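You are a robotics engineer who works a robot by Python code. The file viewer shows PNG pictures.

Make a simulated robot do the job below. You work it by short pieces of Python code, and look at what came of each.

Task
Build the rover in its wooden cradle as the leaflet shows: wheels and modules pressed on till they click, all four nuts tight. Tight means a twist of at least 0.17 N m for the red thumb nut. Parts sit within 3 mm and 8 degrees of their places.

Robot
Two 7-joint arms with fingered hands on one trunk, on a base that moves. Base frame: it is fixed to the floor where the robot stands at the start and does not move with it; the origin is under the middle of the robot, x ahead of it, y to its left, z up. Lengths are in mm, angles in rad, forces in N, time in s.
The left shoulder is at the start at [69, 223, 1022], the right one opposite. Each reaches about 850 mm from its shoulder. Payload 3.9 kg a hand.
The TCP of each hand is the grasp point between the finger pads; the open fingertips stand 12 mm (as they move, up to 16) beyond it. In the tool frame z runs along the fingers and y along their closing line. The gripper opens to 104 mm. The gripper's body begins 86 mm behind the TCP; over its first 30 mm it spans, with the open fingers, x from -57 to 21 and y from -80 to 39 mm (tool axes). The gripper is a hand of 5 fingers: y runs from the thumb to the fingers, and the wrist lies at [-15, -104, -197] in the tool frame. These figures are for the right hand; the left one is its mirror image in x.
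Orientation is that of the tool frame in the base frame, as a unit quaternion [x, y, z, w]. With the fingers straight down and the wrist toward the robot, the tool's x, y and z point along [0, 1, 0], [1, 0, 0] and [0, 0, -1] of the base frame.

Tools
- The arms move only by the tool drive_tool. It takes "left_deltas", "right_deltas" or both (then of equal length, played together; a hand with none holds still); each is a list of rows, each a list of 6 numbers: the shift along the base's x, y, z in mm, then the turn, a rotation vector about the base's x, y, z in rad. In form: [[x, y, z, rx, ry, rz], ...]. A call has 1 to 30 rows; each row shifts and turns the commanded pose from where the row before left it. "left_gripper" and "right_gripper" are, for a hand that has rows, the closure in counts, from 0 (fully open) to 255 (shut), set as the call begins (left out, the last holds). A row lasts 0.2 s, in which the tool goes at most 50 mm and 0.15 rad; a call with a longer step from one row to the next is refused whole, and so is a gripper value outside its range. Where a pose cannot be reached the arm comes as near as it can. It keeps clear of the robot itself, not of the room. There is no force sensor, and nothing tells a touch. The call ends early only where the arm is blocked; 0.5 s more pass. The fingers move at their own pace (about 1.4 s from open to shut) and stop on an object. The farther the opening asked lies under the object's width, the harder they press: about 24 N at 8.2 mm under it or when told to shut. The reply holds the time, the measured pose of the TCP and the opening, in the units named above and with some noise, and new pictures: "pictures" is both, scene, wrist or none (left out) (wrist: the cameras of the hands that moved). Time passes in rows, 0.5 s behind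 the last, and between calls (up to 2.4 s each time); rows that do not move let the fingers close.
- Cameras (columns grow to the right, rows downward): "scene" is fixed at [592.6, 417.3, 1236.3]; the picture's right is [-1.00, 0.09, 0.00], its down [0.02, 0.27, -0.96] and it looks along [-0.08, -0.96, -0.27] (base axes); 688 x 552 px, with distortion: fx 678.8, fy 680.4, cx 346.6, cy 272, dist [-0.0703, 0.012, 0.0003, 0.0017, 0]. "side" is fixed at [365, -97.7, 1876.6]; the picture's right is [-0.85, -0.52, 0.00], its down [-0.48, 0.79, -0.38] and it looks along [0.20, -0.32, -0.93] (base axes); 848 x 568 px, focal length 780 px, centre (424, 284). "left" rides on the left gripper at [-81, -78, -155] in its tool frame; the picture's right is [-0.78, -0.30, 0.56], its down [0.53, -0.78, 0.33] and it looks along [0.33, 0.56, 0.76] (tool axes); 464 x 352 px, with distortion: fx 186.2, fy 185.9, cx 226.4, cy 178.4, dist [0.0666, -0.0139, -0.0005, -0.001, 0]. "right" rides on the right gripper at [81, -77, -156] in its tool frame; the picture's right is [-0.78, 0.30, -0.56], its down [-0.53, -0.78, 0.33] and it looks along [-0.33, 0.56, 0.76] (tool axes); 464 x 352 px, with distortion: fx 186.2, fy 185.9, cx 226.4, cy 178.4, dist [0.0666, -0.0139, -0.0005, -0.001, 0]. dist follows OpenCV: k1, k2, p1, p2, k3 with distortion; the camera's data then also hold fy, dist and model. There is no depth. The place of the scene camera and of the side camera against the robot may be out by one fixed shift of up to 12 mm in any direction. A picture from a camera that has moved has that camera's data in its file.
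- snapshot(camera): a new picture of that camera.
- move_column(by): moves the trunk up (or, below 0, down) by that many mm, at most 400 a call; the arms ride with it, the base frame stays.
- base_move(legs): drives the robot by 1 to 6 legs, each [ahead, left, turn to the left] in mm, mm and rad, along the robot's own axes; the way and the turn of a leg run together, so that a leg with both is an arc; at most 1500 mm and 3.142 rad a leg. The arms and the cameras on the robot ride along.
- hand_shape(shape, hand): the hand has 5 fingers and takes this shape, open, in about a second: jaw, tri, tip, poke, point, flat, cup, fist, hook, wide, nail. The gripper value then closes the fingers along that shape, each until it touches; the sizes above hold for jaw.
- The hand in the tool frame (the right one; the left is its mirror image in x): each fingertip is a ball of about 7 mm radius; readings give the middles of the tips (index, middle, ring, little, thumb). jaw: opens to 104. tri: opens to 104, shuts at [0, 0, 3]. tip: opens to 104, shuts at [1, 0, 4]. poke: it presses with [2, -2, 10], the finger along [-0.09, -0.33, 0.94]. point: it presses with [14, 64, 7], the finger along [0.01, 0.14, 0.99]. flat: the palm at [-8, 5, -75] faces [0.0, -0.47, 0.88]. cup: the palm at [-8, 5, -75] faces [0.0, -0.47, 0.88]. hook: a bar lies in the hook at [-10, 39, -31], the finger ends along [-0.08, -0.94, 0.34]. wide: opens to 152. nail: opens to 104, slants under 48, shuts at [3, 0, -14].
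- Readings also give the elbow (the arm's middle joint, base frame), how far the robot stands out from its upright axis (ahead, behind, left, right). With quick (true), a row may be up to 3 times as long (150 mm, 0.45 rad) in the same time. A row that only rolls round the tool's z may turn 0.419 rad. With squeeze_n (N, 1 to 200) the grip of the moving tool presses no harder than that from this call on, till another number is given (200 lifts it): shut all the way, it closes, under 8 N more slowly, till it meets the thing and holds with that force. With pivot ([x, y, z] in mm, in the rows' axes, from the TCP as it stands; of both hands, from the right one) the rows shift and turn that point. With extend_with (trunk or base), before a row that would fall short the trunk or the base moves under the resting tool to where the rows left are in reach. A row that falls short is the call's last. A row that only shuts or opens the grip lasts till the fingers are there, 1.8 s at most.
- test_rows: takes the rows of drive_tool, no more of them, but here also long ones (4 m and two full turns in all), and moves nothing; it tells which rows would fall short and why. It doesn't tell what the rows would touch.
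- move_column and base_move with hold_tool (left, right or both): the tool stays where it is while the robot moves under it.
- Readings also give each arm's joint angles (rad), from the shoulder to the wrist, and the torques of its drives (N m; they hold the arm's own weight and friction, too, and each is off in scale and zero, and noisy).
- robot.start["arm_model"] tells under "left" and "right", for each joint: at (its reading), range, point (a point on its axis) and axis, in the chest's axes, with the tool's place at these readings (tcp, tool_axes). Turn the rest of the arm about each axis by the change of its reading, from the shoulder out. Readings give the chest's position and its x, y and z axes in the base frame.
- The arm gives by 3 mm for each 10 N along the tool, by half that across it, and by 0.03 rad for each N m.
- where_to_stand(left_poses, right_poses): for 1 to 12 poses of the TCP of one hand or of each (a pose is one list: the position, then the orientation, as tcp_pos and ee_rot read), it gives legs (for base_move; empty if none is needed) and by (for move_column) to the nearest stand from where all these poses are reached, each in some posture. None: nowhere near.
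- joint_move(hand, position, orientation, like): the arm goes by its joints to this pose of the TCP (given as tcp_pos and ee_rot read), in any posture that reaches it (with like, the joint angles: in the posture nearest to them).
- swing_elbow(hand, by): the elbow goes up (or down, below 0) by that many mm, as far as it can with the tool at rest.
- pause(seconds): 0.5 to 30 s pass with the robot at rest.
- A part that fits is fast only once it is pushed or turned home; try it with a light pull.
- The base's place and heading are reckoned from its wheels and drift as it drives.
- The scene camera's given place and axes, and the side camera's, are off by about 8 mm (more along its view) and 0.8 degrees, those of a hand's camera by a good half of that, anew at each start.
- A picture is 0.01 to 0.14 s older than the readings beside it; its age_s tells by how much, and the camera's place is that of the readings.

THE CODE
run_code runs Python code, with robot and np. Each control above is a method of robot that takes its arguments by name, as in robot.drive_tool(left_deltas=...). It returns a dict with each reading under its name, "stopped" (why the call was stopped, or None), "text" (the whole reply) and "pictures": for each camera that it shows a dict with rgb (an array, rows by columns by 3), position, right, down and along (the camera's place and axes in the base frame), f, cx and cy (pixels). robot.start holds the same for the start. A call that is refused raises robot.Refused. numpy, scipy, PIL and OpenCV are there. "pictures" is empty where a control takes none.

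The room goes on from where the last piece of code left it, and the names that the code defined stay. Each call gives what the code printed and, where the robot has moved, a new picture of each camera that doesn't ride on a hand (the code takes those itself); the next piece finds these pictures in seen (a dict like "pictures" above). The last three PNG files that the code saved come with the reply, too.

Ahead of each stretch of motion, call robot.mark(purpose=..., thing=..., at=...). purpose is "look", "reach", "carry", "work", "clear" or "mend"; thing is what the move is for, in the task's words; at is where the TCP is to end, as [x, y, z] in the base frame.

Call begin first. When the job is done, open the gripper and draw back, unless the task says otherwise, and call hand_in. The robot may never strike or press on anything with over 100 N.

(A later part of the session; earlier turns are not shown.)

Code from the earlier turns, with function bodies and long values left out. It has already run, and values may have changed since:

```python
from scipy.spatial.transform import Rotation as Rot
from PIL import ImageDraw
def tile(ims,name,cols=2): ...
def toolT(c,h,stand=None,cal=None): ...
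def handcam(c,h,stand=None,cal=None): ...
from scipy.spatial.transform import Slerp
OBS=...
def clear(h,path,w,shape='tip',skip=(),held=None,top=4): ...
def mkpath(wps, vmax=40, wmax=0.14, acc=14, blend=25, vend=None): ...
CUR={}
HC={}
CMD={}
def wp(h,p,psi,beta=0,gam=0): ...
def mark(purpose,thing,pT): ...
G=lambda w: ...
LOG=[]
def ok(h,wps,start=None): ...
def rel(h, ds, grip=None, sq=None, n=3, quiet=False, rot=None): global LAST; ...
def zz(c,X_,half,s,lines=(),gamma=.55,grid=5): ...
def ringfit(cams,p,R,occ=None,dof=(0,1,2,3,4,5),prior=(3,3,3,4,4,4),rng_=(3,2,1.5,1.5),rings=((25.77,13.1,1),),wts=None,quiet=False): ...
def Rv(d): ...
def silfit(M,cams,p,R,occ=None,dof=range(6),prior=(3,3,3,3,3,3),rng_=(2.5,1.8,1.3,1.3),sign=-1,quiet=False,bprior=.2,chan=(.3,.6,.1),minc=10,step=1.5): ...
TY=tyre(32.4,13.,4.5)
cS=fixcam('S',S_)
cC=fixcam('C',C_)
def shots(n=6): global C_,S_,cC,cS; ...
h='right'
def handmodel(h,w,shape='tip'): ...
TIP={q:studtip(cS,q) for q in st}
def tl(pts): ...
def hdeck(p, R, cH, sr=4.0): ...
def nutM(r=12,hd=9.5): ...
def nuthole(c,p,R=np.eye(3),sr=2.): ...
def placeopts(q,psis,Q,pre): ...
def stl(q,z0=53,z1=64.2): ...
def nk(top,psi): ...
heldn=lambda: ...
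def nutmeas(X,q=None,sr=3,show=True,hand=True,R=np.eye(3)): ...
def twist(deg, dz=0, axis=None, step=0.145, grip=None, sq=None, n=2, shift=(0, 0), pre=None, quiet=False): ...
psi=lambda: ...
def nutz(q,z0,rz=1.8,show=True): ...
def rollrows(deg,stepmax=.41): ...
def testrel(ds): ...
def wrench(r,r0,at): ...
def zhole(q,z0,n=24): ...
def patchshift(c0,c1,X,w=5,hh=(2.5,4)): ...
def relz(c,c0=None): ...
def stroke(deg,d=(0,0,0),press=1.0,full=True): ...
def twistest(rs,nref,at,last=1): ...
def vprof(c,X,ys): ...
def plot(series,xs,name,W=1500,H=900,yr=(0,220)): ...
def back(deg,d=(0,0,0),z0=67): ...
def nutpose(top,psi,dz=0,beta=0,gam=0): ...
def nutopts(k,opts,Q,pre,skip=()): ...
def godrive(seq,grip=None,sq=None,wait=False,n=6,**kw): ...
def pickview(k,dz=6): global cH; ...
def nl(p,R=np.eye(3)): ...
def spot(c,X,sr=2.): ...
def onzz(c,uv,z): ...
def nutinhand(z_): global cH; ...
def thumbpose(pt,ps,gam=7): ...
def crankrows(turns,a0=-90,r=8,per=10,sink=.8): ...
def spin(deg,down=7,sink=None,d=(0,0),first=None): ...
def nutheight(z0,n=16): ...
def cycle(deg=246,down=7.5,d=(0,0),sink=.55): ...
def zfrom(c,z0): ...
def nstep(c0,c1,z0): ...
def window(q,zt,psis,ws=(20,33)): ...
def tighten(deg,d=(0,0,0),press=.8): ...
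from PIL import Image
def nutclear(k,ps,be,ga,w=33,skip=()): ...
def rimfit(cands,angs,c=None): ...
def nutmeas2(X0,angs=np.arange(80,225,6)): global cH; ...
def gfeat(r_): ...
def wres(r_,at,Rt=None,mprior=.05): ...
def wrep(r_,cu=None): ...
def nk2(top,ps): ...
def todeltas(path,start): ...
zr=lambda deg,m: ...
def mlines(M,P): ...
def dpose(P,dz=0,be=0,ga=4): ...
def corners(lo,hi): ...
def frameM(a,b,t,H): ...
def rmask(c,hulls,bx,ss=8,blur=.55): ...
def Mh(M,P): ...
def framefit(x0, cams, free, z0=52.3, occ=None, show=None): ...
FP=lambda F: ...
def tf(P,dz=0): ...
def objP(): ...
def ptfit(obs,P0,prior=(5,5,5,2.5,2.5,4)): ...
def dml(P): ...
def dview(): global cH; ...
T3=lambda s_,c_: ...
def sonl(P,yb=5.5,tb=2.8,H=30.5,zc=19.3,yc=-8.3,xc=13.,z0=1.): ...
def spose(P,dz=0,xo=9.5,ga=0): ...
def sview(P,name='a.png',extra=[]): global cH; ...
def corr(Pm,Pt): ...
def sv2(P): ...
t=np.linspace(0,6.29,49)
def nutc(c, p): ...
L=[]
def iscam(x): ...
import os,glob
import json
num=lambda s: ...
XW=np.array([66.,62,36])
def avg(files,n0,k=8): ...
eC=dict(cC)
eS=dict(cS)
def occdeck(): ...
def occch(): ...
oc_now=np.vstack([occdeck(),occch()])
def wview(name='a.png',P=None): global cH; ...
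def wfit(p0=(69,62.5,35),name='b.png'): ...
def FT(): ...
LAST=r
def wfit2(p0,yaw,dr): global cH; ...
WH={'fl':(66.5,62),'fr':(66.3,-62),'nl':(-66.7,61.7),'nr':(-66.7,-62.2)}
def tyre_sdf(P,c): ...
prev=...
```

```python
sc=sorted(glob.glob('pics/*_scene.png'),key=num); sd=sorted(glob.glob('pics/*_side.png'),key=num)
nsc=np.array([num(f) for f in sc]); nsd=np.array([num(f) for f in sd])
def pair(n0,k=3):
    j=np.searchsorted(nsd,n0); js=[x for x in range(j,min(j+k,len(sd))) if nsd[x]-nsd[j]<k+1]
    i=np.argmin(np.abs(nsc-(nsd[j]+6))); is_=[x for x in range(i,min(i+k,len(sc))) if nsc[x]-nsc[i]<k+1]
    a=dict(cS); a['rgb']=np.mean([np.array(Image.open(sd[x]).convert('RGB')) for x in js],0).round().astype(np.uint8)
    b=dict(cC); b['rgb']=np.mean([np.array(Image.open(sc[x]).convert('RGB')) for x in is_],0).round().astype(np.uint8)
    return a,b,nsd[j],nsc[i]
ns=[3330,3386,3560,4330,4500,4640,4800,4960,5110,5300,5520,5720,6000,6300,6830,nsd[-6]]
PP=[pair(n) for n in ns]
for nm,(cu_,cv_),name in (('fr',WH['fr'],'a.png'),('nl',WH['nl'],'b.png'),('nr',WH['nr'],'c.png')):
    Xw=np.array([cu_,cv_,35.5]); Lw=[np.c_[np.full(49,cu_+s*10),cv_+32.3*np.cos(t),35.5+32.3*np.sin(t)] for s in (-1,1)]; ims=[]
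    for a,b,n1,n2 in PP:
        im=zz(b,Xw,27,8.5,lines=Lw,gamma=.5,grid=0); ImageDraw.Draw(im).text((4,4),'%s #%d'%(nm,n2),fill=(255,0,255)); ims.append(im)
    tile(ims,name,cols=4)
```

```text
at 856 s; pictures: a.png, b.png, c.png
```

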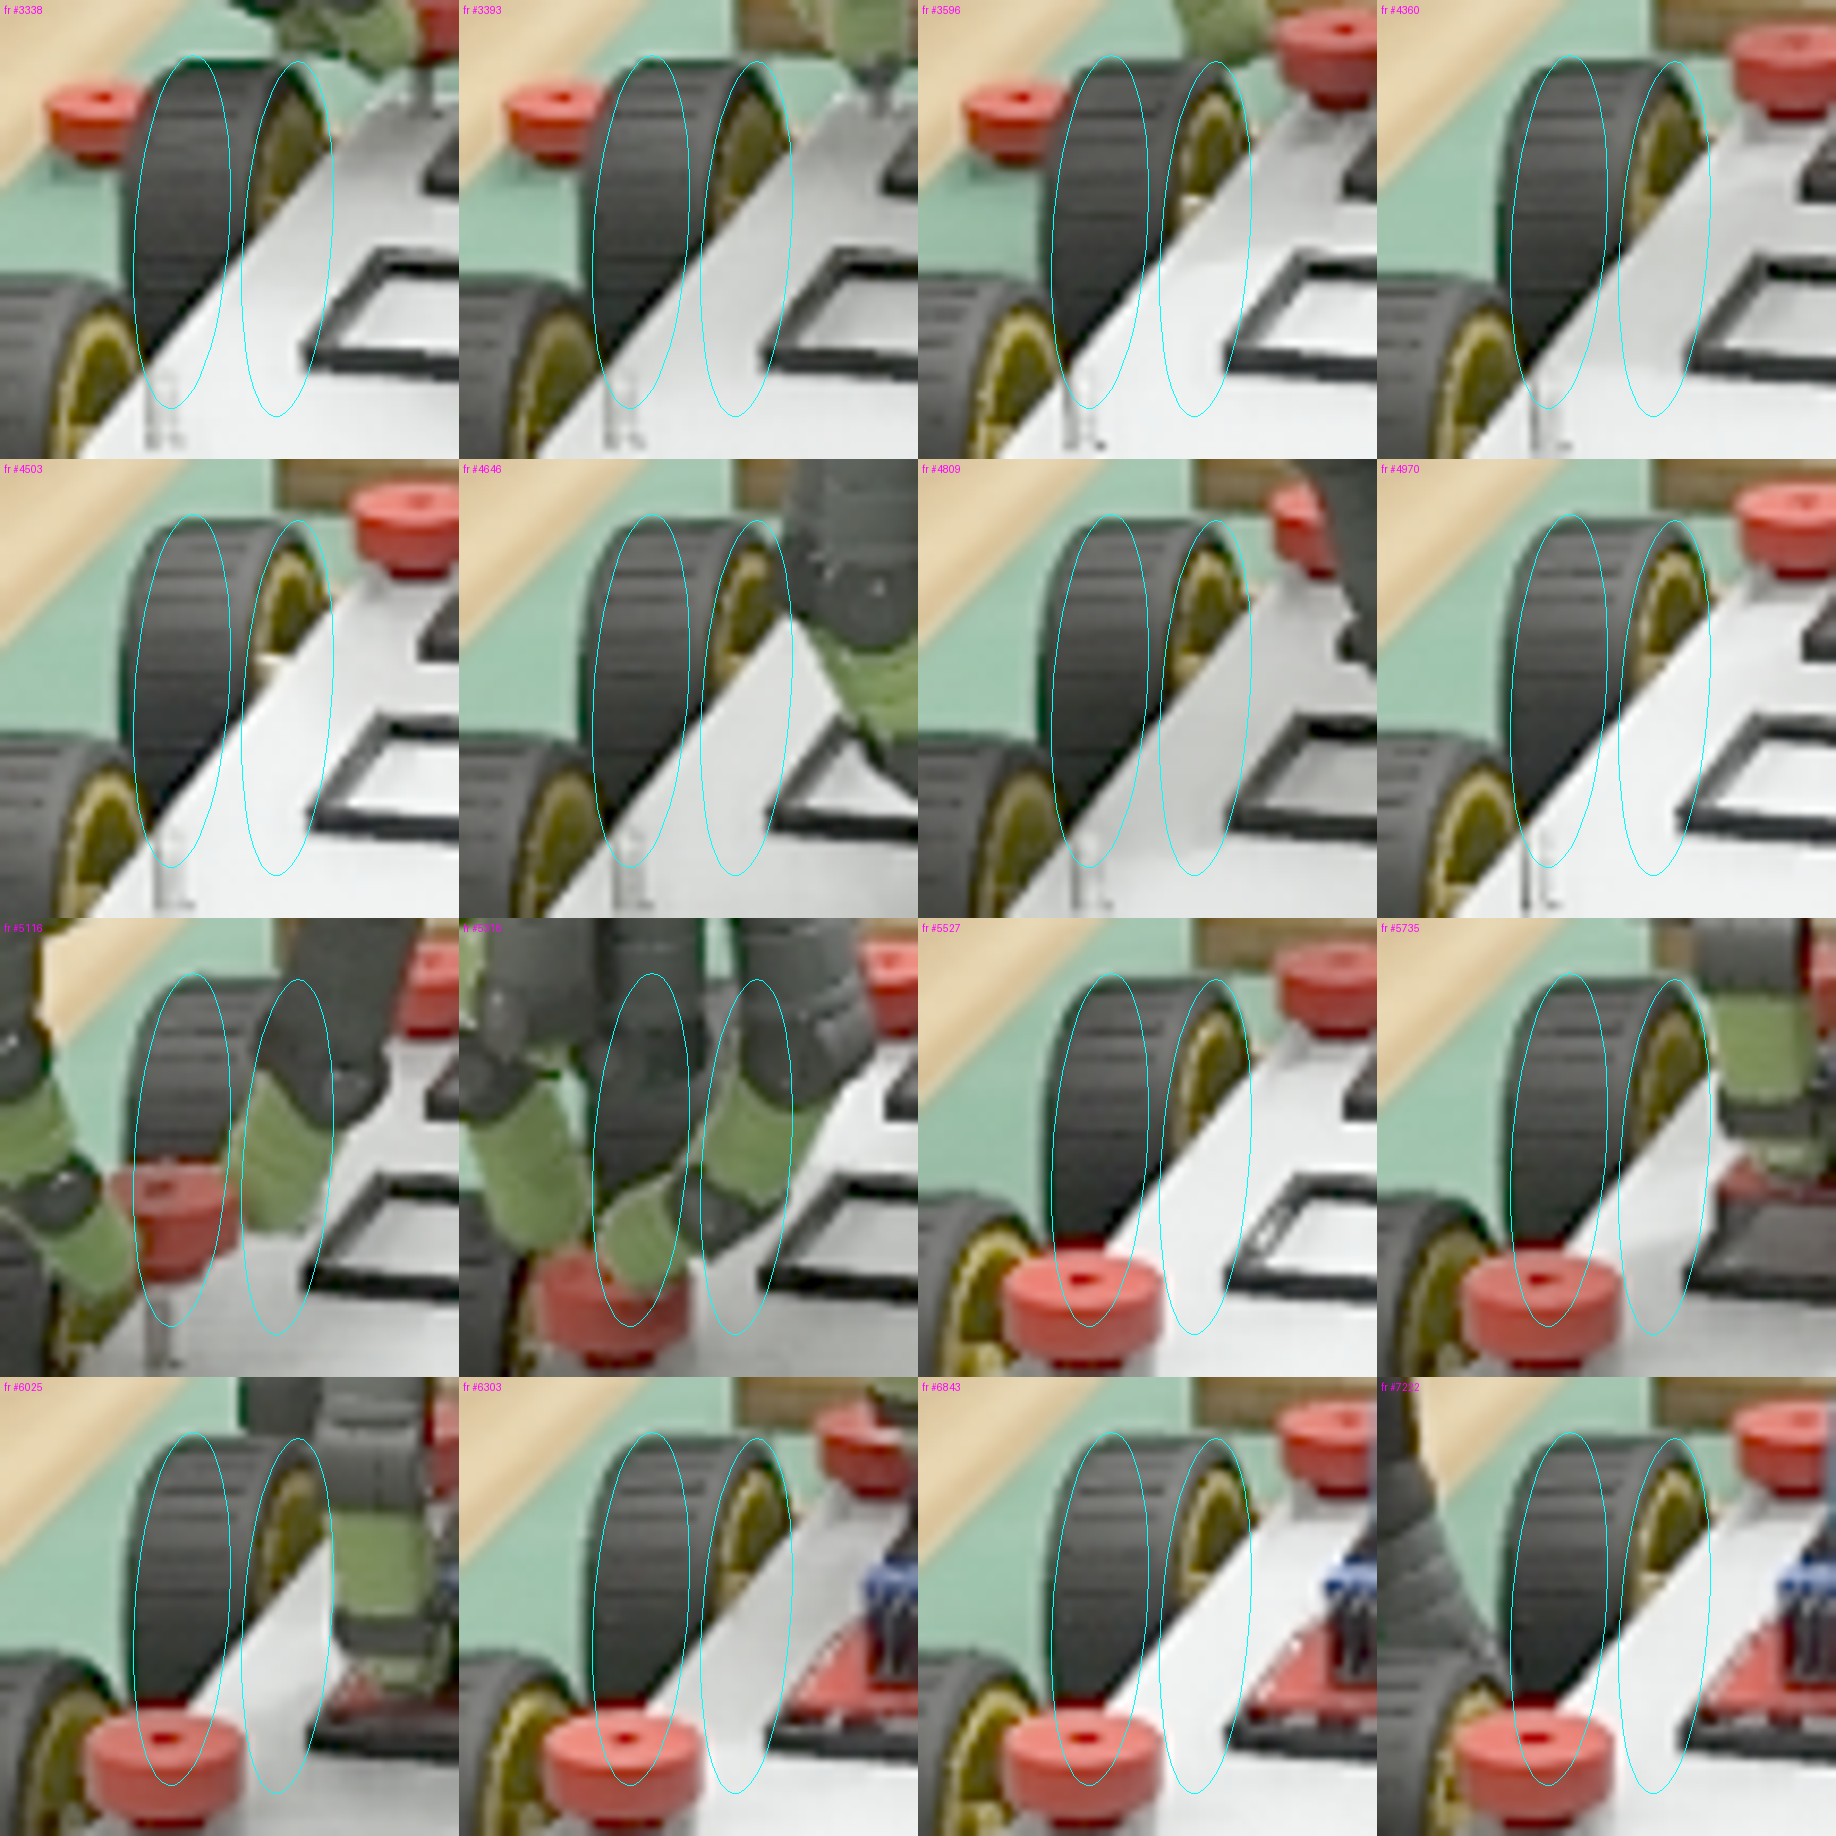

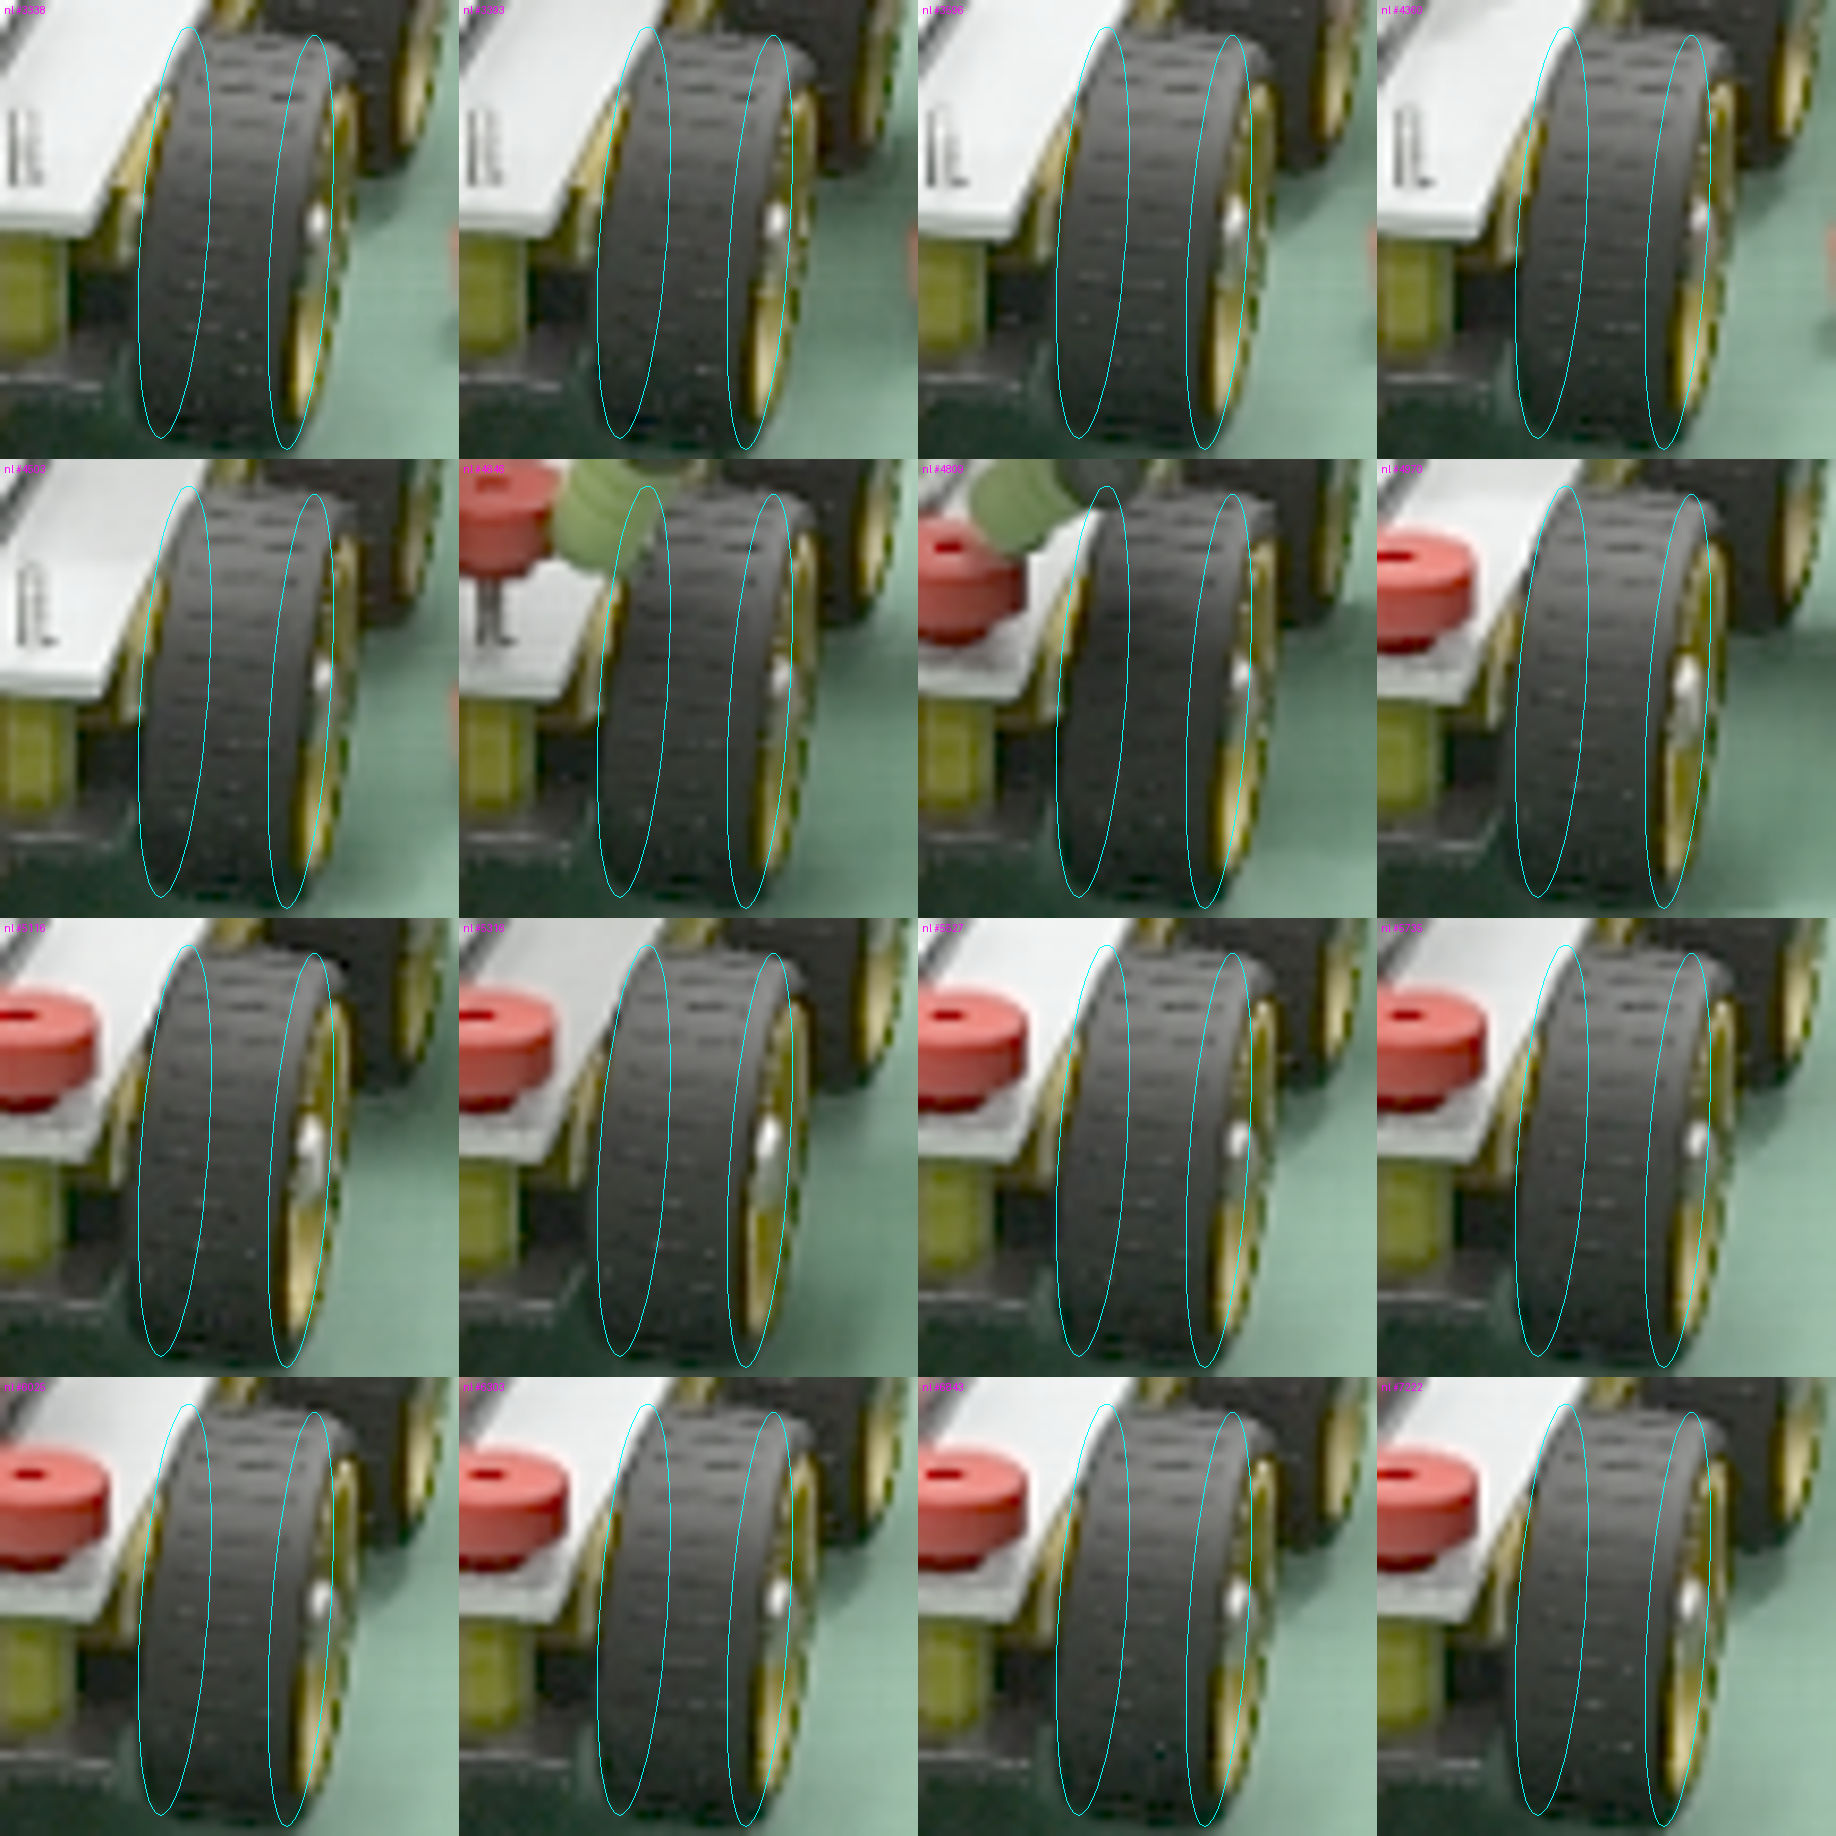

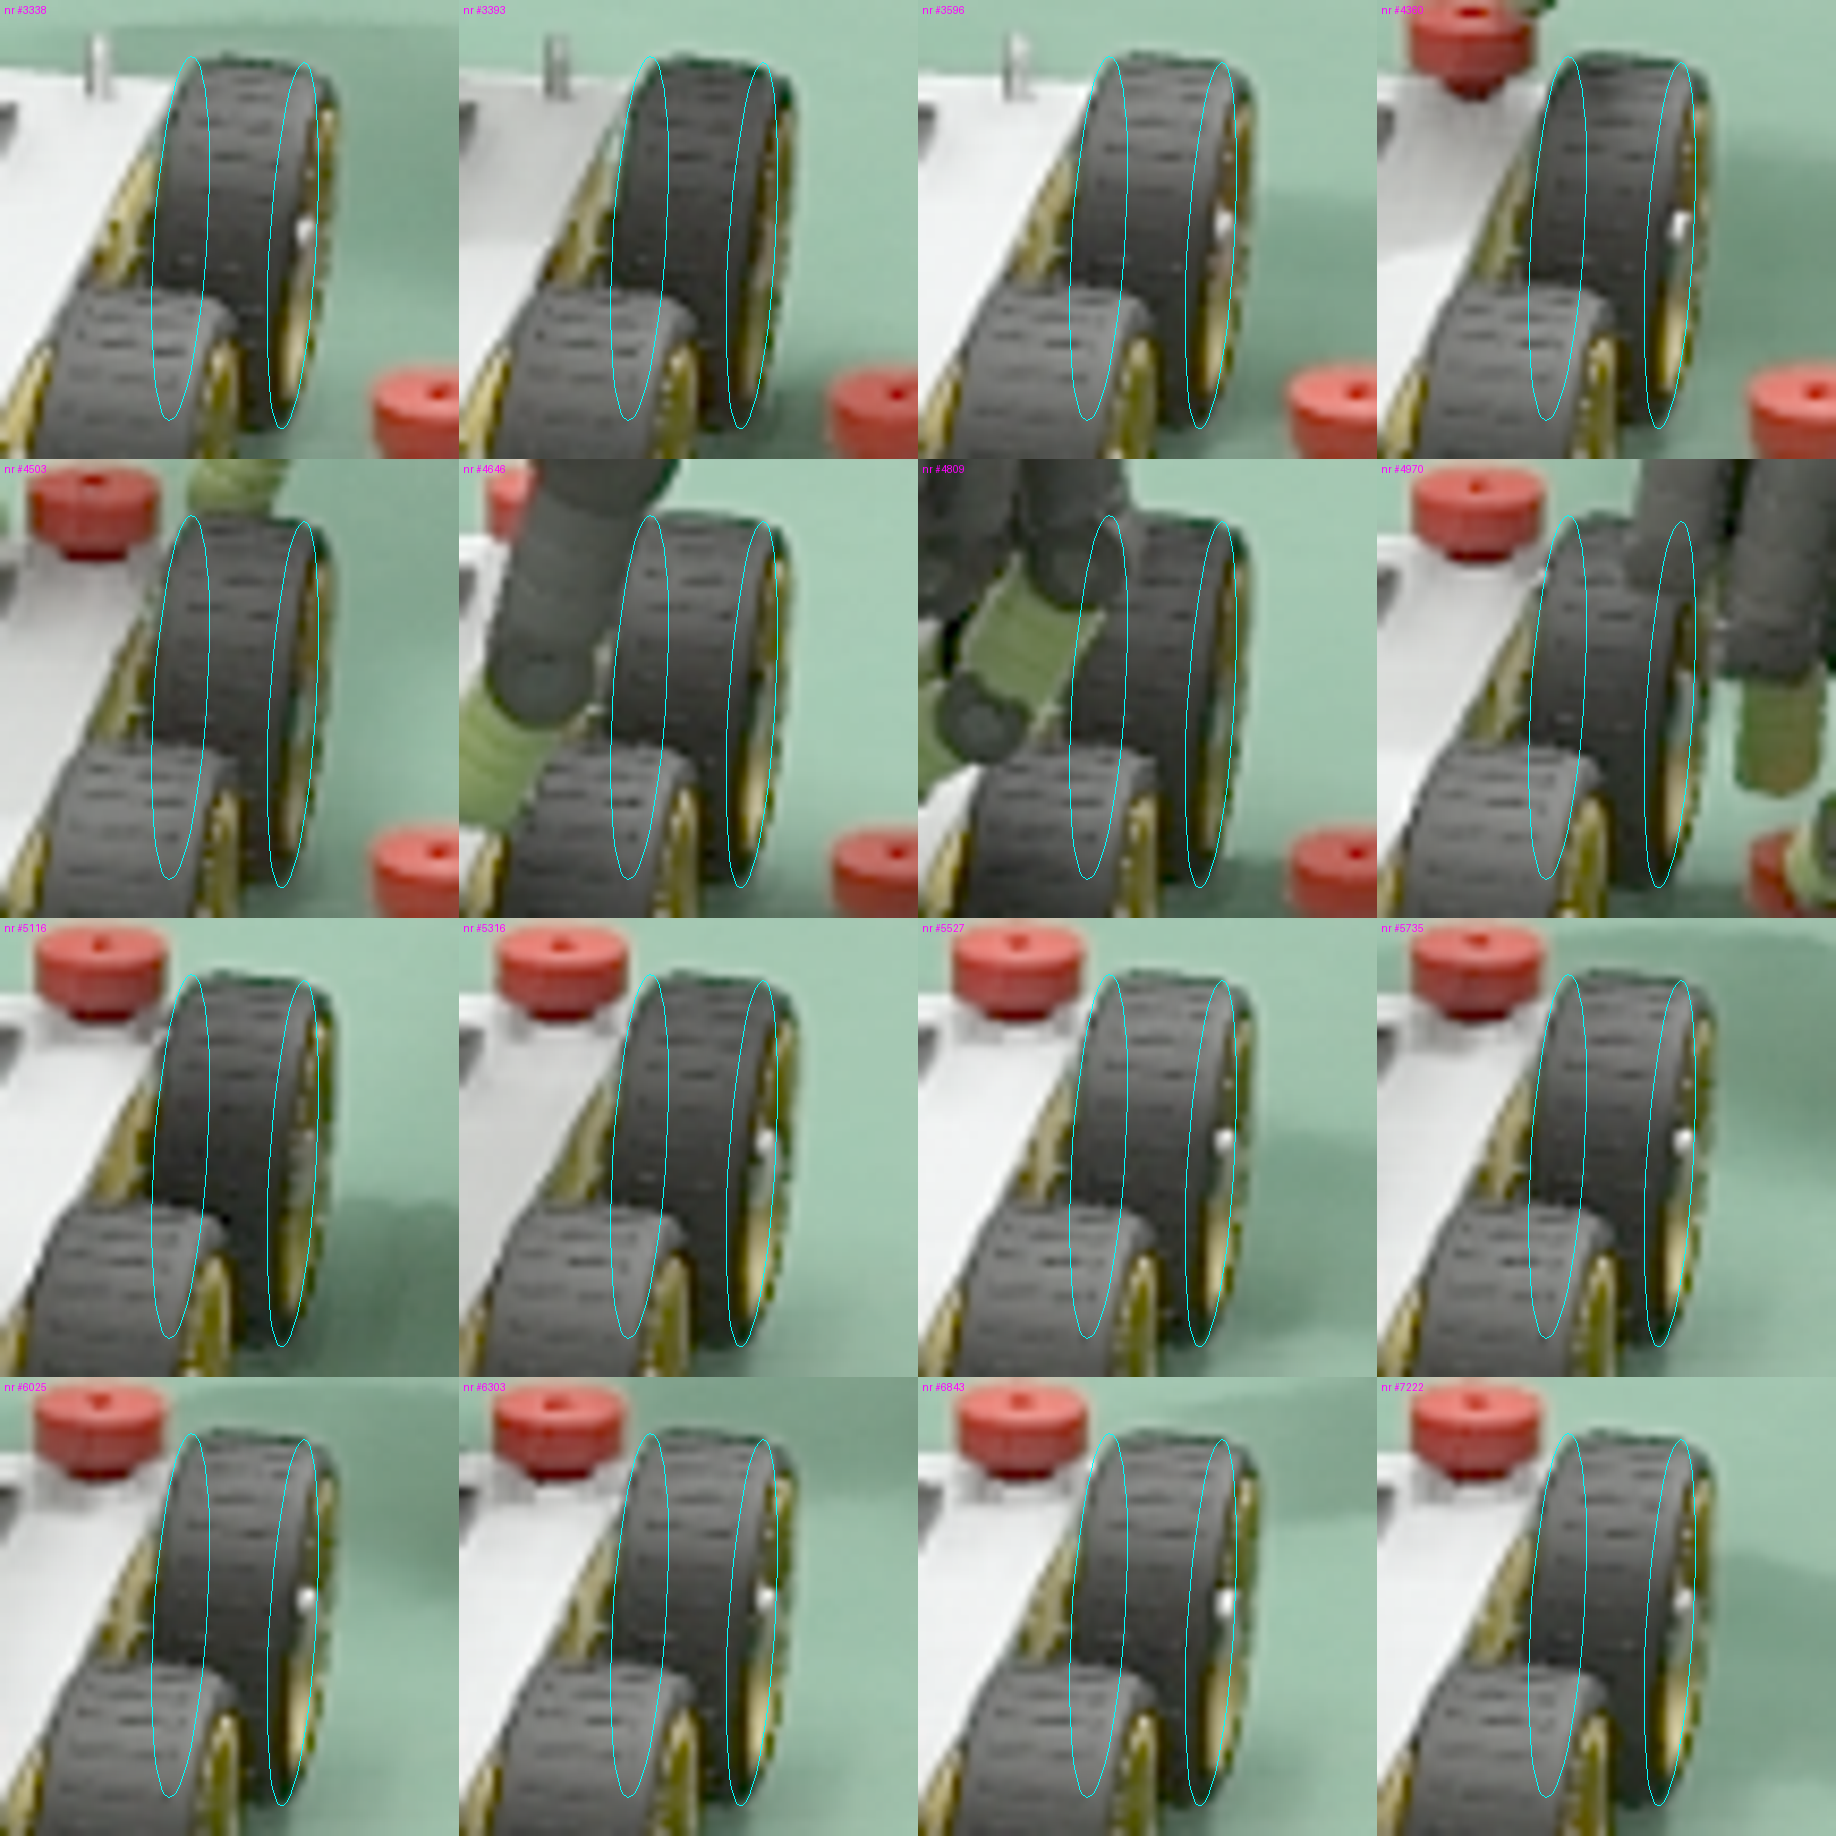

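```python
for nm,(cu_,cv_) in WH.items():
    su=np.sign(cu_); row=[]
    for a,b,n1,n2 in PP:
        if (nm,n2//100) in (('fl',51),('fl',53),('fr',51),('fr',53),('nl',46),('nl',48),('nr',46),('nr',48),('nr',49)): continue
        p_=np.array([cu_+(3 if nm=='fl' and 5450<n2<7000 else 0),cv_,35.2]); R_=Rv(su*93)
        if su>0: a_=silfit(TY,[a,b],p_,R_,oc_now,sign=0,prior=(5,5,5,8,8,8),quiet=True,rng_=(1.8,1.3,1.3,1.3))
        else: a_=ringfit([a,b],p_,R_,None,prior=(3,1,1,8,8,8),rng_=(1.8,1.5,1.3,1.3),quiet=True)
        ax=a_[1][:,2]; row.append('#%d u%.1f d%.1f'%(n2,a_[0][0],np.degrees(-ax[2])))
    print(nm,' | '.join(row))
```

```text
fl #3338 u65.9 d4.4 | #3393 u65.8 d4.3 | #3596 u66.2 d3.4 | #4360 u65.1 d3.4 | #4503 u65.2 d3.2 | #4646 u65.0 d3.3 | #4809 u65.4 d3.3 | #4970 u66.7 d3.1 | #5527 u69.1 d5.9 | #5735 u69.0 d6.3 | #6025 u68.9 d6.3 | #6303 u68.9 d6.5 | #6843 u69.1 d6.0 | #7222 u66.4 d3.3
fr #3338 u66.9 d3.4 | #3393 u66.6 d4.7 | #3596 u66.8 d3.5 | #4360 u67.3 d3.0 | #4503 u67.3 d3.3 | #4646 u67.3 d3.0 | #4809 u67.0 d4.0 | #4970 u66.4 d3.0 | #5527 u66.4 d2.9 | #5735 u66.4 d3.8 | #6025 u66.7 d3.6 | #6303 u66.4 d3.1 | #6843 u65.9 d2.9 | #7222 u66.6 d3.3
nl #3338 u-67.0 d4.6 | #3393 u-67.1 d4.5 | #3596 u-66.9 d3.6 | #4360 u-67.8 d3.5 | #4503 u-67.9 d3.2 | #4970 u-65.9 d3.1 | #5116 u-65.9 d3.3 | #5316 u-66.1 d3.1 | #5527 u-67.7 d3.1 | #5735 u-67.7 d3.0 | #6025 u-67.7 d3.1 | #6303 u-67.6 d2.7 | #6843 u-67.8 d2.9 | #7222 u-66.7 d3.2
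nr #3338 u-66.4 d4.8 | #3393 u-66.5 d4.9 | #3596 u-66.3 d3.3 | #4360 u-65.9 d3.2 | #4503 u-65.7 d3.4 | #5116 u-66.2 d2.8 | #5316 u-66.7 d3.3 | #5527 u-66.6 d3.1 | #5735 u-66.7 d3.3 | #6025 u-66.7 d3.3 | #6303 u-66.6 d2.6 | #6843 u-67.2 d3.1 | #7222 u-66.6 d3.2
at 856 s; pictures: none, as the robot has not moved
```

```python
for i in list(range(186,197))+list(range(211,222))+list(range(234,247))+list(range(262,279)):
    hh,cm,cu,r=LOG[i]; ft=np.array(r['right_fingertips']); x,_,c2=wres(r,cu[0]+cu[1]@[0,0,4])
    print(i,r['time_s'],cu[0].round(1),'psi %.0f'%np.degrees(np.arctan2(cu[1][1,1],cu[1][0,1])),'w',r['right_width'],'i',ft[0],'m',ft[1],'t',ft[4],'F',x[:3].round(1),'tw %.2f'%-x[5],'c2 %.0f'%c2)
```

```text
186 528.0 [ 35.7 -87.   65.7] psi 89 w 12.8 i [ 9.9 12.1  3.5] m [-8.7 13.7  4.2] t [ -0.5 -15.2   2.7] F [-0.8  2.  -1.5] tw 0.05 c2 5
187 530.7 [ 36.5 -86.6  66.3] psi 168 w 34.6 i [ 9.  24.7  3.5] m [-7.8 22.9  4.2] t [  0.  -25.3   2.4] F [-0.4 -0.3 -0.7] tw 0.02 c2 4
188 532.3 [ 37.2 -87.3  65.4] psi 168 w 16.7 i [ 8.9 12.8  4.1] m [-8.9 13.3  3.1] t [  0.  -17.2   2.2] F [-0.1  0.5  0.3] tw -0.04 c2 2
189 534.1 [ 36.3 -86.9  65.2] psi 89 w 14.8 i [ 8.9 12.8  4.1] m [-10.2  13.    2.4] t [ -0.9 -16.7   1.6] F [ 0.6 -0.6  0.6] tw 0.06 c2 2
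190 536.9 [ 36.3 -87.6  65.9] psi 168 w 33.3 i [ 9.2 23.7  3.5] m [-7.9 24.3  3.7] t [ -1.2 -23.5   3. ] F [-0.3 -0.2 -0.4] tw 0.01 c2 2
191 538.2 [ 37.  -87.3  65.4] psi 168 w 18.7 i [ 9.3 12.9  3.4] m [-8.5 13.3  2.7] t [ -0.3 -18.4   3.4] F [-0.1  0.3 -0.2] tw -0.05 c2 1
192 540.2 [ 33.1 -86.2  64.8] psi 89 w 15.1 i [ 9.2 10.4  2.4] m [-10.9  13.6   3.1] t [ -2.1 -16.4   1.2] F [ 2.8 -1.3  1.4] tw 0.15 c2 1
193 542.9 [ 39.  -87.2  67.7] psi 168 w 33.9 i [ 9.5 23.4  4.6] m [-8.9 24.   3.9] t [ -0.6 -25.3   2.9] F [-0.5  0.4 -0.2] tw 0.06 c2 2
194 544.3 [ 38.  -88.5  66.7] psi 168 w 13.8 i [ 8.4 12.3  3.6] m [-9.2 15.   4.2] t [  0.5 -16.4   3.6] F [0.1 0.  0.1] tw -0.03 c2 3
195 546.1 [ 34.2 -89.6  65.3] psi 89 w 12.3 i [ 8.5 10.1  3. ] m [-9.2 15.   4.2] t [ -6.3 -14.8   1.6] F [2.9 1.9 0.7] tw 0.34 c2 0
196 550.7 [ 133.3 -201.3   27.3] psi 30 w 38.7 i [ 9.1 25.9  3.4] m [-8.9 26.1  4.2] t [ -0.4 -26.    2.5] F [ 0.4  0.1 -0.1] tw 0.04 c2 0
211 615.6 [-37.  -87.8  81.9] psi 176 w 9.1 i [ 8.1 12.3  4.1] m [-9.6 11.1  3.7] t [  0.9 -12.7   3.1] F [-0.  -0.1 -0.2] tw 0.02 c2 3
212 617.5 [-35.8 -88.   75.1] psi 89 w 10.3 i [ 8.1 12.3  4.1] m [-8.6 13.3  4.1] t [ -1.3 -12.1   2.1] F [-1.  -0.5 -3.5] tw 0.02 c2 5
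213 618.8 [-36.3 -89.1  67.2] psi 88 w 33.9 i [ 7.8 23.9  4.2] m [-8.8 23.3  4.1] t [  0.2 -24.9   3.2] F [-0.2  0.3 -2.4] tw -0.04 c2 4
214 620.4 [-37.1 -89.2  65.1] psi 88 w 16.6 i [ 7.9 14.2  4.3] m [-9.3 15.9  3.9] t [  0.7 -16.2   3.1] F [0.9 0.6 0.2] tw -0.06 c2 1
215 622.3 [-38.2 -86.7  64.3] psi 16 w 13.9 i [ 9.1 13.2  2.1] m [-9.9 14.4  4.2] t [ -3.2 -13.8   2.2] F [ 1.9 -1.7  0.1] tw 0.15 c2 2
216 625.6 [-36.6 -88.   66. ] psi 86 w 33.4 i [ 9.  22.8  4.6] m [-9.1 21.9  3.5] t [ -0.2 -23.6   3.3] F [-0.7  0.7 -1.9] tw 0.03 c2 4
217 626.8 [-36.9 -87.4  65.2] psi 86 w 14.6 i [ 8.8 13.4  3.8] m [-9.4 14.5  3.5] t [  1.1 -16.1   3.1] F [1.4 0.9 0.3] tw -0.04 c2 2
218 628.6 [-37.7 -85.9  65.4] psi 19 w 10.8 i [10.2  9.9  3.8] m [-13.   12.8   4.2] t [ -6.5 -14.8   1.4] F [ 2.5 -3.3  2.7] tw 0.27 c2 16
219 635.4 [-107.2    2.    26.2] psi 165 w 35.2 i [ 8.7 25.3  4.3] m [-9.3 25.6  4. ] t [  0.3 -26.2   3.6] F [-0.1  0.2 -0.4] tw 0.00 c2 2
220 636.1 [-105.7    2.    14.6] psi 165 w 35.2 i [ 8.7 25.3  4.3] m [-9.3 25.6  4. ] t [  0.3 -26.2   3.6] F [0.1 0.1 0.2] tw 0.01 c2 1
221 643.2 [-39.7  87.6  83.6] psi -0 w 17.2 i [ 9.3 12.   3.9] m [-8.7 14.6  3.9] t [  0.4 -16.7   3.6] F [ 0.2  0.2 -0.2] tw -0.03 c2 1
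234 691.4 [-38.4  89.   80.3] psi -62 w 8.0 i [ 8.7 12.7  3.5] m [-8.  12.1  5.4] t [  0.3 -12.3   2.7] F [-0.1  0.1  0.9] tw -0.06 c2 2
235 694.6 [-37.   88.3  82. ] psi 143 w 31.8 i [ 9.1 22.7  3.9] m [-8.  24.3  3.3] t [ -0.4 -25.6   3.7] F [-0.   0.3 -0.5] tw 0.00 c2 3
236 695.4 [-37.3  88.4  66.8] psi 143 w 31.8 i [ 9.1 22.7  3.9] m [-8.  24.3  3.3] t [ -0.4 -25.6   3.7] F [-0.1  0.2 -0.6] tw 0.01 c2 4
237 696.8 [-39.3  87.8  67.1] psi 143 w 16.5 i [ 8.7 13.9  5.2] m [-8.3 13.3  3.3] t [  0.2 -16.6   2.2] F [ 1.2 -0.7 -0.6] tw -0.07 c2 3
238 698.5 [-39.1  88.4  65.8] psi 77 w 12.8 i [ 9.3 11.3  4.2] m [-9.4 15.2  4.5] t [ -5.9 -14.7   1.9] F [ 0.6 -3.   0.7] tw 0.06 c2 2
239 701.6 [-38.1  88.5  67.8] psi 141 w 33.3 i [ 7.4 23.9  4.7] m [-9.  23.4  4.7] t [ -0.2 -25.    2.4] F [ 0.   0.1 -0.2] tw 0.06 c2 5
240 703.2 [-37.1  89.2  68.6] psi 140 w 13.5 i [ 9.3 12.2  3.5] m [-7.7 13.9  3.6] t [  0.7 -16.    2.9] F [-1.4 -1.2 -1. ] tw -0.09 c2 2
241 704.9 [-38.9  88.3  66.9] psi 75 w 12.3 i [11.8  9.   2.5] m [-10.5  15.    3.3] t [ -6.7 -14.2   1.1] F [ 1.3 -2.  -0.1] tw 0.17 c2 10
242 708.2 [-38.7  88.8  66.3] psi 141 w 34.2 i [ 9.2 24.5  3.5] m [-8.9 23.8  4.3] t [ -0.4 -23.8   2.8] F [-0.1 -0.1  0.8] tw -0.10 c2 5
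243 710.3 [-38.1  90.3  66.7] psi 141 w 17.2 i [ 8.  13.   3.9] m [-9.5 12.6  3.9] t [  0.2 -17.7   3.3] F [ 0.3 -2.3 -1.3] tw -0.03 c2 3
244 712.0 [-42.2  88.3  66.1] psi 74 w 14.1 i [9.3 9.1 3. ] m [-16.1  14.4   4.1] t [ -3.8 -14.6   2.4] F [ 4.  -1.1 -0.5] tw 0.29 c2 8
245 716.5 [-106.5  -49.3   26.4] psi 117 w 33.5 i [ 8.8 24.4  4.5] m [-8.6 24.   4.1] t [ -1.6 -25.    3.5] F [-0.2  0.5 -0.4] tw -0.08 c2 5
246 717.2 [-105.   -47.8   15.6] psi 117 w 33.5 i [ 9.  22.5  4.2] m [-8.6 24.   4.1] t [ -1.6 -25.    3.5] F [-0.1 -0.9 -0.6] tw -0.08 c2 1
262 776.4 [35.6 89.3 83. ] psi 110 w 30.3 i [ 8.1 22.6  3.9] m [-9.1 22.9  4.3] t [  0.  -24.    3.2] F [ 0.   0.1 -0.1] tw 0.05 c2 1
263 777.9 [37.5 90.6 69. ] psi 110 w 30.3 i [ 8.1 22.6  3.9] m [-9.1 22.9  4.3] t [  0.  -24.    3.2] F [-0.2 -0.1  0.5] tw -0.02 c2 3
264 779.2 [38.  90.2 66.4] psi 110 w 16.8 i [ 9.2 12.8  3.5] m [-9.2 12.   4.4] t [  0.4 -18.5   1.4] F [0.5 0.3 0.7] tw -0.04 c2 1
265 780.9 [37.2 90.3 67.9] psi 40 w 11.7 i [ 9.7 11.3  4.6] m [-9.7 12.   4.3] t [ -2.5 -17.1   2. ] F [-1.7  0.5 -0.4] tw 0.09 c2 5
266 784.6 [38.4 89.5 66.7] psi 109 w 34.7 i [ 9.2 23.2  3.4] m [-9.9 24.5  3.4] t [  0.2 -24.3   3.7] F [-0.2 -0.2  0.6] tw -0.08 c2 4
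267 786.0 [38.4 89.1 66.3] psi 109 w 18.1 i [ 8.8 12.3  3.6] m [-8.8 13.5  2.7] t [  0.1 -17.6   1.4] F [ 0.4 -0.2  0.1] tw -0.03 c2 1
268 787.7 [38.1 89.2 67. ] psi 39 w 14.0 i [ 9.1 11.3  2.9] m [-8.8 13.5  2.7] t [ -3.9 -16.7   2.2] F [-0.9 -0.6 -0.4] tw 0.02 c2 6
269 790.9 [38.8 90.2 67.3] psi 109 w 35.8 i [ 8.6 23.5  4. ] m [-8.8 24.3  3. ] t [ -1.1 -24.5   2.6] F [-0.  -0.3  0. ] tw 0.03 c2 2
270 792.2 [38.  89.8 68.3] psi 109 w 17.3 i [ 9.6 13.4  4.2] m [-9.1 13.1  2.9] t [  0.3 -18.6   3.3] F [-0.2 -0.1  0.4] tw -0.07 c2 3
271 794.1 [37.  90.  66.4] psi 39 w 12.4 i [10.3 10.1  2.7] m [-10.4  13.4   3. ] t [ -5.4 -16.4   1.2] F [ 3.4 -0.8  0.3] tw 0.21 c2 10
272 797.4 [39.3 90.7 67.4] psi 107 w 34.9 i [ 8.8 23.2  4. ] m [-9.  23.2  3.6] t [  0.4 -24.8   3.1] F [ 0.   0.1 -0.2] tw 0.04 c2 5
273 799.1 [38.6 89.9 67.4] psi 107 w 15.4 i [ 8.4 13.3  3.8] m [-9.8 12.4  3.5] t [ -0.3 -16.8   1.6] F [0.8 1.6 0.4] tw -0.05 c2 0
274 800.9 [40.8 89.3 66.6] psi 41 w 11.5 i [ 9.2 11.3  3.3] m [-7.6  8.7  1.6] t [-11.2 -13.3   0.4] F [-4.1  0.3  1.1] tw 0.17 c2 10
275 806.1 [117.4  66.6  33. ] psi 96 w 45.0 i [ 8.7 29.6  3.8] m [-9.2 29.7  3.6] t [ -0.2 -31.4   3.8] F [-0.1  0.  -0.1] tw 0.06 c2 1
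276 807.0 [114.5  65.5  21. ] psi 96 w 45.0 i [ 8.7 29.6  3.8] m [-9.2 29.7  3.6] t [ -0.2 -31.4   3.8] F [-0.1  0.2 -0.2] tw 0.03 c2 1
277 810.8 [-3.5 27.4 81.6] psi 90 w 31.3 i [ 8.8 21.4  3.8] m [-9.  22.1  3.4] t [  0.5 -22.6   3.3] F [ 0.1  0.5 -0.3] tw 0.04 c2 2
278 811.4 [-1.1 26.  76.9] psi 91 w 31.3 i [ 8.8 21.4  3.8] m [-9.  22.1  3.4] t [  0.5 -22.6   3.3] F [0.1 0.  0.1] tw -0.02 c2 1
at 856 s; pictures: none, as the robot has not moved
```

```python
rj=sorted(glob.glob('pics/*_right.json'),key=lambda s:int(s.split('/')[1].split('_')[0])); rj=[f for f in rj if 3300<num(f)<5700]
RJ=[json.load(open(f)) for f in rj]; print(len(rj),RJ[0].keys()); print(HC[h].keys())
```

```text
398 dict_keys(['position', 'right', 'down', 'along', 'f', 'cx', 'cy', 'fy', 'dist', 'model', 'age_s'])
dict_keys(['position', 'right', 'down', 'along', 'f', 'cx', 'cy', 'fy', 'dist', 'model', 'age_s', 'rgb'])
at 856 s; pictures: none, as the robot has not moved
```

```python
RP=[toolT({k:(np.array(v) if isinstance(v,list) else v) for k,v in j.items()},h) for j in RJ]; RN=np.array([num(f) for f in rj])
def picof(i):
    cu=LOG[i][2]; d=[np.linalg.norm(p-cu[0])+100*np.linalg.norm(R-cu[1]) for p,R in RP]; k=int(np.argmin(d)); return k,d[k]
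for i in (191,192,193,194,195,214,215,216,217,218,240,241,242,243,244,267,268,269,270,271,272,273,274):
    k,d=picof(i); n=RN[k]; print(i,n,round(d,2),'next side',nsd[np.searchsorted(nsd,n)],'next scene',nsc[np.searchsorted(nsc,n)])
def hpic(i):
    k,_=picof(i); c={kk:(np.array(v) if isinstance(v,list) else v) for kk,v in RJ[k].items()}
    c['rgb']=np.array(Image.open(rj[k].replace('.json','.png')).convert('RGB')); return handcam(c,h)
ims=[]
for i,q_ in ((268,(37,88.5)),(270,(37,88.5)),(271,(37,88.5)),(273,(37,88.5)),(274,(37,88.5)),(195,(37,-88.5)),(218,(-37,-88.5)),(241,(-37,88.5)),(244,(-37,88.5))):
    im=zz(hpic(i),np.r_[q_,62.],50,6.4,gamma=.6,grid=0); ImageDraw.Draw(im).text((4,4),'LOG %d'%i,fill=(255,0,255)); ims.append(im)
tile(ims,'a.png',cols=3)
```

```text
191 4046 0.0 next side 4051 next scene 4051
192 4048 0.0 next side 4051 next scene 4051
193 4053 0.0 next side 4076 next scene 4054
194 4071 0.0 next side 4076 next scene 4076
195 4073 0.0 next side 4076 next scene 4076
214 4471 0.0 next side 4478 next scene 4478
215 4473 0.0 next side 4478 next scene 4478
216 4480 0.0 next side 4489 next scene 4489
217 4482 0.0 next side 4489 next scene 4489
218 4484 0.0 next side 4489 next scene 4489
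240 4906 0.0 next side 4913 next scene 4913
241 4908 0.0 next side 4913 next scene 4913
242 4927 0.0 next side 4936 next scene 4936
243 4929 0.0 next side 4936 next scene 4936
244 4931 0.0 next side 4936 next scene 4936
267 5380 0.0 next side 5387 next scene 5393
268 5382 0.0 next side 5387 next scene 5393
269 5401 0.0 next side 5410 next scene 5410
270 5403 0.0 next side 5410 next scene 5410
271 5405 0.0 next side 5410 next scene 5410
272 5412 0.0 next side 5421 next scene 5421
273 5414 0.0 next side 5421 next scene 5421
274 5416 0.0 next side 5421 next scene 5421
at 856 s; pictures: a.png
```

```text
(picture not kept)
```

```python
shots(24)
ims=[]
for n in (5393,5410,5421):
    c_=dict(cC); c_['rgb']=np.array(Image.open(sc[int(np.searchsorted(nsc,n))]).convert('RGB')); im=zz(c_,XW+[-10,10,10],36,8,lines=L[:2],gamma=.5,grid=0); ImageDraw.Draw(im).text((4,4),'#%d'%n,fill=(255,0,255)); ims.append(im)
tile(ims,'a.png',cols=3)
a,b,n1,n2=pair(5520,6); print('nut A then',nutc(a,(37,88.5)),'now',nutc(cS,(37,88.5)))
print([ (p,nutc(cS,p)[0].round(1)) for p in [(-37,88.5),(37,-88.5),(-37,-88.5)]])
print(TIP, [LOG[i][1][0].round(1) for i in (266,267,268,269,270,271,272,273,274)])
OBS['Wfl']=('c',np.array([66.4,62.8,34.9]),32.5,13.3,0)
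for ps in (110,104,98,90,70,60,55,50,45,40):
    row=[]
    for w_,du in ((32,0),(18,0),(18,3),(32,2)):
        S,tag=handmodel(h,w_,'tri'); p_,R_=wp(h,(37.5+du,89.5,66.5),ps); d=tyre_sdf(p_+S[:,:3]@R_.T,(66.4,62.8))-S[:,3]; row.append(round(d.min(),1))
    print(ps,row)
```

```text
nut A then (array([35.12, 88.82]), np.float64(12.08427217000617)) now (array([36.51, 88.75]), np.float64(12.120436711017925))
[((-37, 88.5), array([-37.7,  88.8])), ((37, -88.5), array([ 36.4, -87.5])), ((-37, -88.5), array([-37.6, -87.6]))]
{'A': array([36.7 , 88.55]), 'B': array([-36.6,  88. ]), 'C': array([ 36.7, -89.5]), 'D': array([-37.4, -89.3])} [array([37.3, 88.6, 64.8]), array([37.3, 88.6, 64.8]), array([37.3, 88.6, 64. ]), array([37.3, 88.6, 65.2]), array([37.3, 88.6, 65.2]), array([37.3, 88.6, 64.4]), array([37.3, 88.6, 65.2]), array([37.3, 88.6, 65.2]), array([37.3, 88.6, 64.4])]
110 [np.float64(0.3), np.float64(2.9), np.float64(-0.1), np.float64(-1.7)]
104 [np.float64(2.6), np.float64(4.5), np.float64(1.5), np.float64(0.6)]
98 [np.float64(5.0), np.float64(6.1), np.float64(3.1), np.float64(3.0)]
90 [np.float64(8.2), np.float64(8.3), np.float64(5.3), np.float64(6.2)]
70 [np.float64(13.6), np.float64(8.6), np.float64(8.0), np.float64(13.4)]
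60 [np.float64(10.8), np.float64(6.1), np.float64(5.8), np.float64(10.8)]
55 [np.float64(9.3), np.float64(4.9), np.float64(4.7), np.float64(9.3)]
50 [np.float64(7.8), np.float64(3.6), np.float64(3.5), np.float64(7.8)]
45 [np.float64(6.2), np.float64(2.4), np.float64(2.3), np.float64(6.2)]
40 [np.float64(4.6), np.float64(1.2), np.float64(1.1), np.float64(4.6)]
at 856 s; pictures: a.png
```

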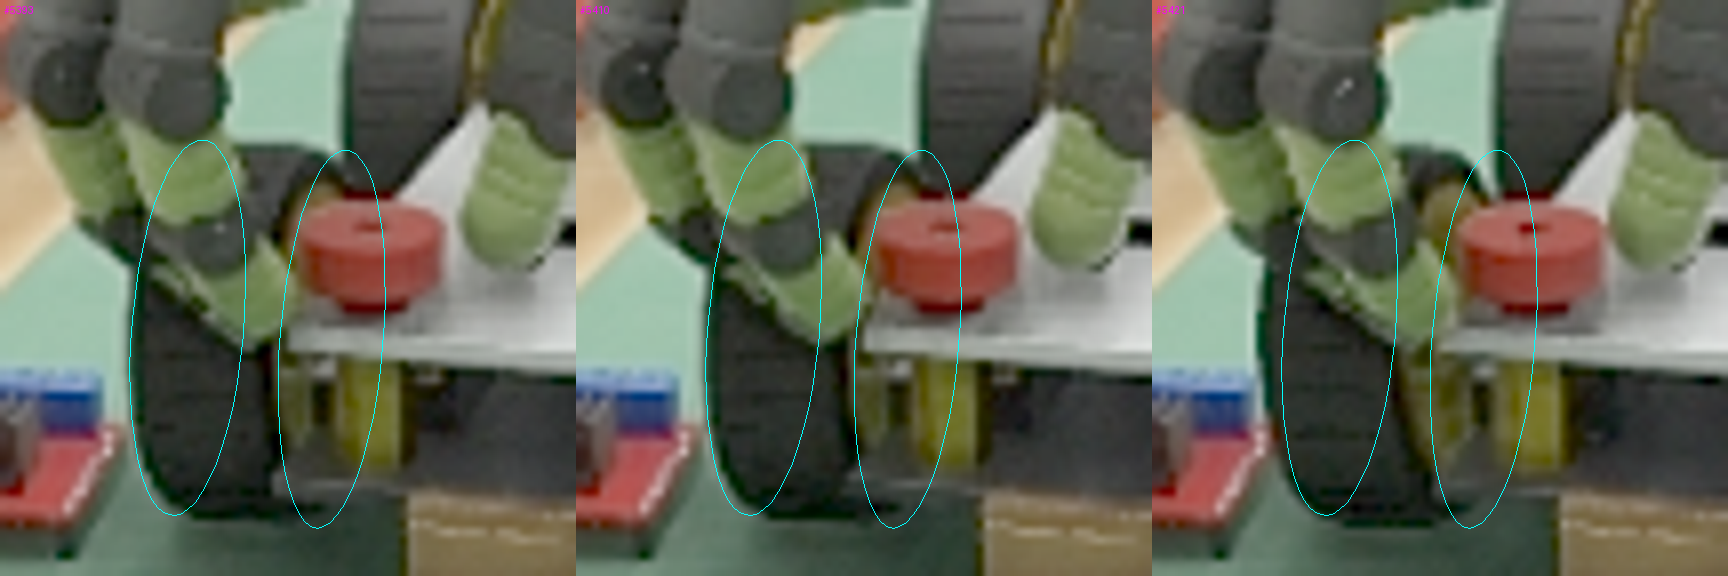

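```python
s0=CMD[h]; top=(s0[0]+[8,3,68],s0[1])
s1=[s0,top]; p1=mkpath(s1)
pn=np.array([37.3,88.6,65.2]); s2=[top,wp(h,pn+[2,0,38],99),wp(h,pn,99)]; p2=mkpath(s2,vmax=28)
print(len(p1),ok(h,p1,s0),clear(h,p1,92,'tip',top=3)); print(len(p2),ok(h,p1+p2,s0),clear(h,p2[:4],104,'tri',top=3),clear(h,p2,32,'tri',skip=('Wfl',),top=4))
print([tuple(int(x) for x in p[0]) for p in p2])
print(ok(h,p1+p2+[wp(h,pn,x) for x in (92,84,76,68,60,52)],s0))
```

```text
4 True [(8.5, 'cradleA', 'tip', 0), (8.6, 'Wfl', 'curl', 0), (11.4, 'chassis', 'tip', 0)]
7 True [(32.2, 'Wfl', 'tip', 3), (38.0, 'deck', 'tip', 3), (39.5, 'drvt', 'tip', 3)] [(2.9, 'deck', 'tip', 6), (3.3, 'nA', 'tip', 6), (7.6, 'Mfl', 'tip', 6), (11.8, 'deckf', 'tip', 6)]
[(74, 65, 105), (64, 71, 104), (54, 78, 104), (44, 84, 101), (38, 88, 89), (37, 88, 72), (37, 88, 65)]
True
at 856 s; pictures: scene, side
```

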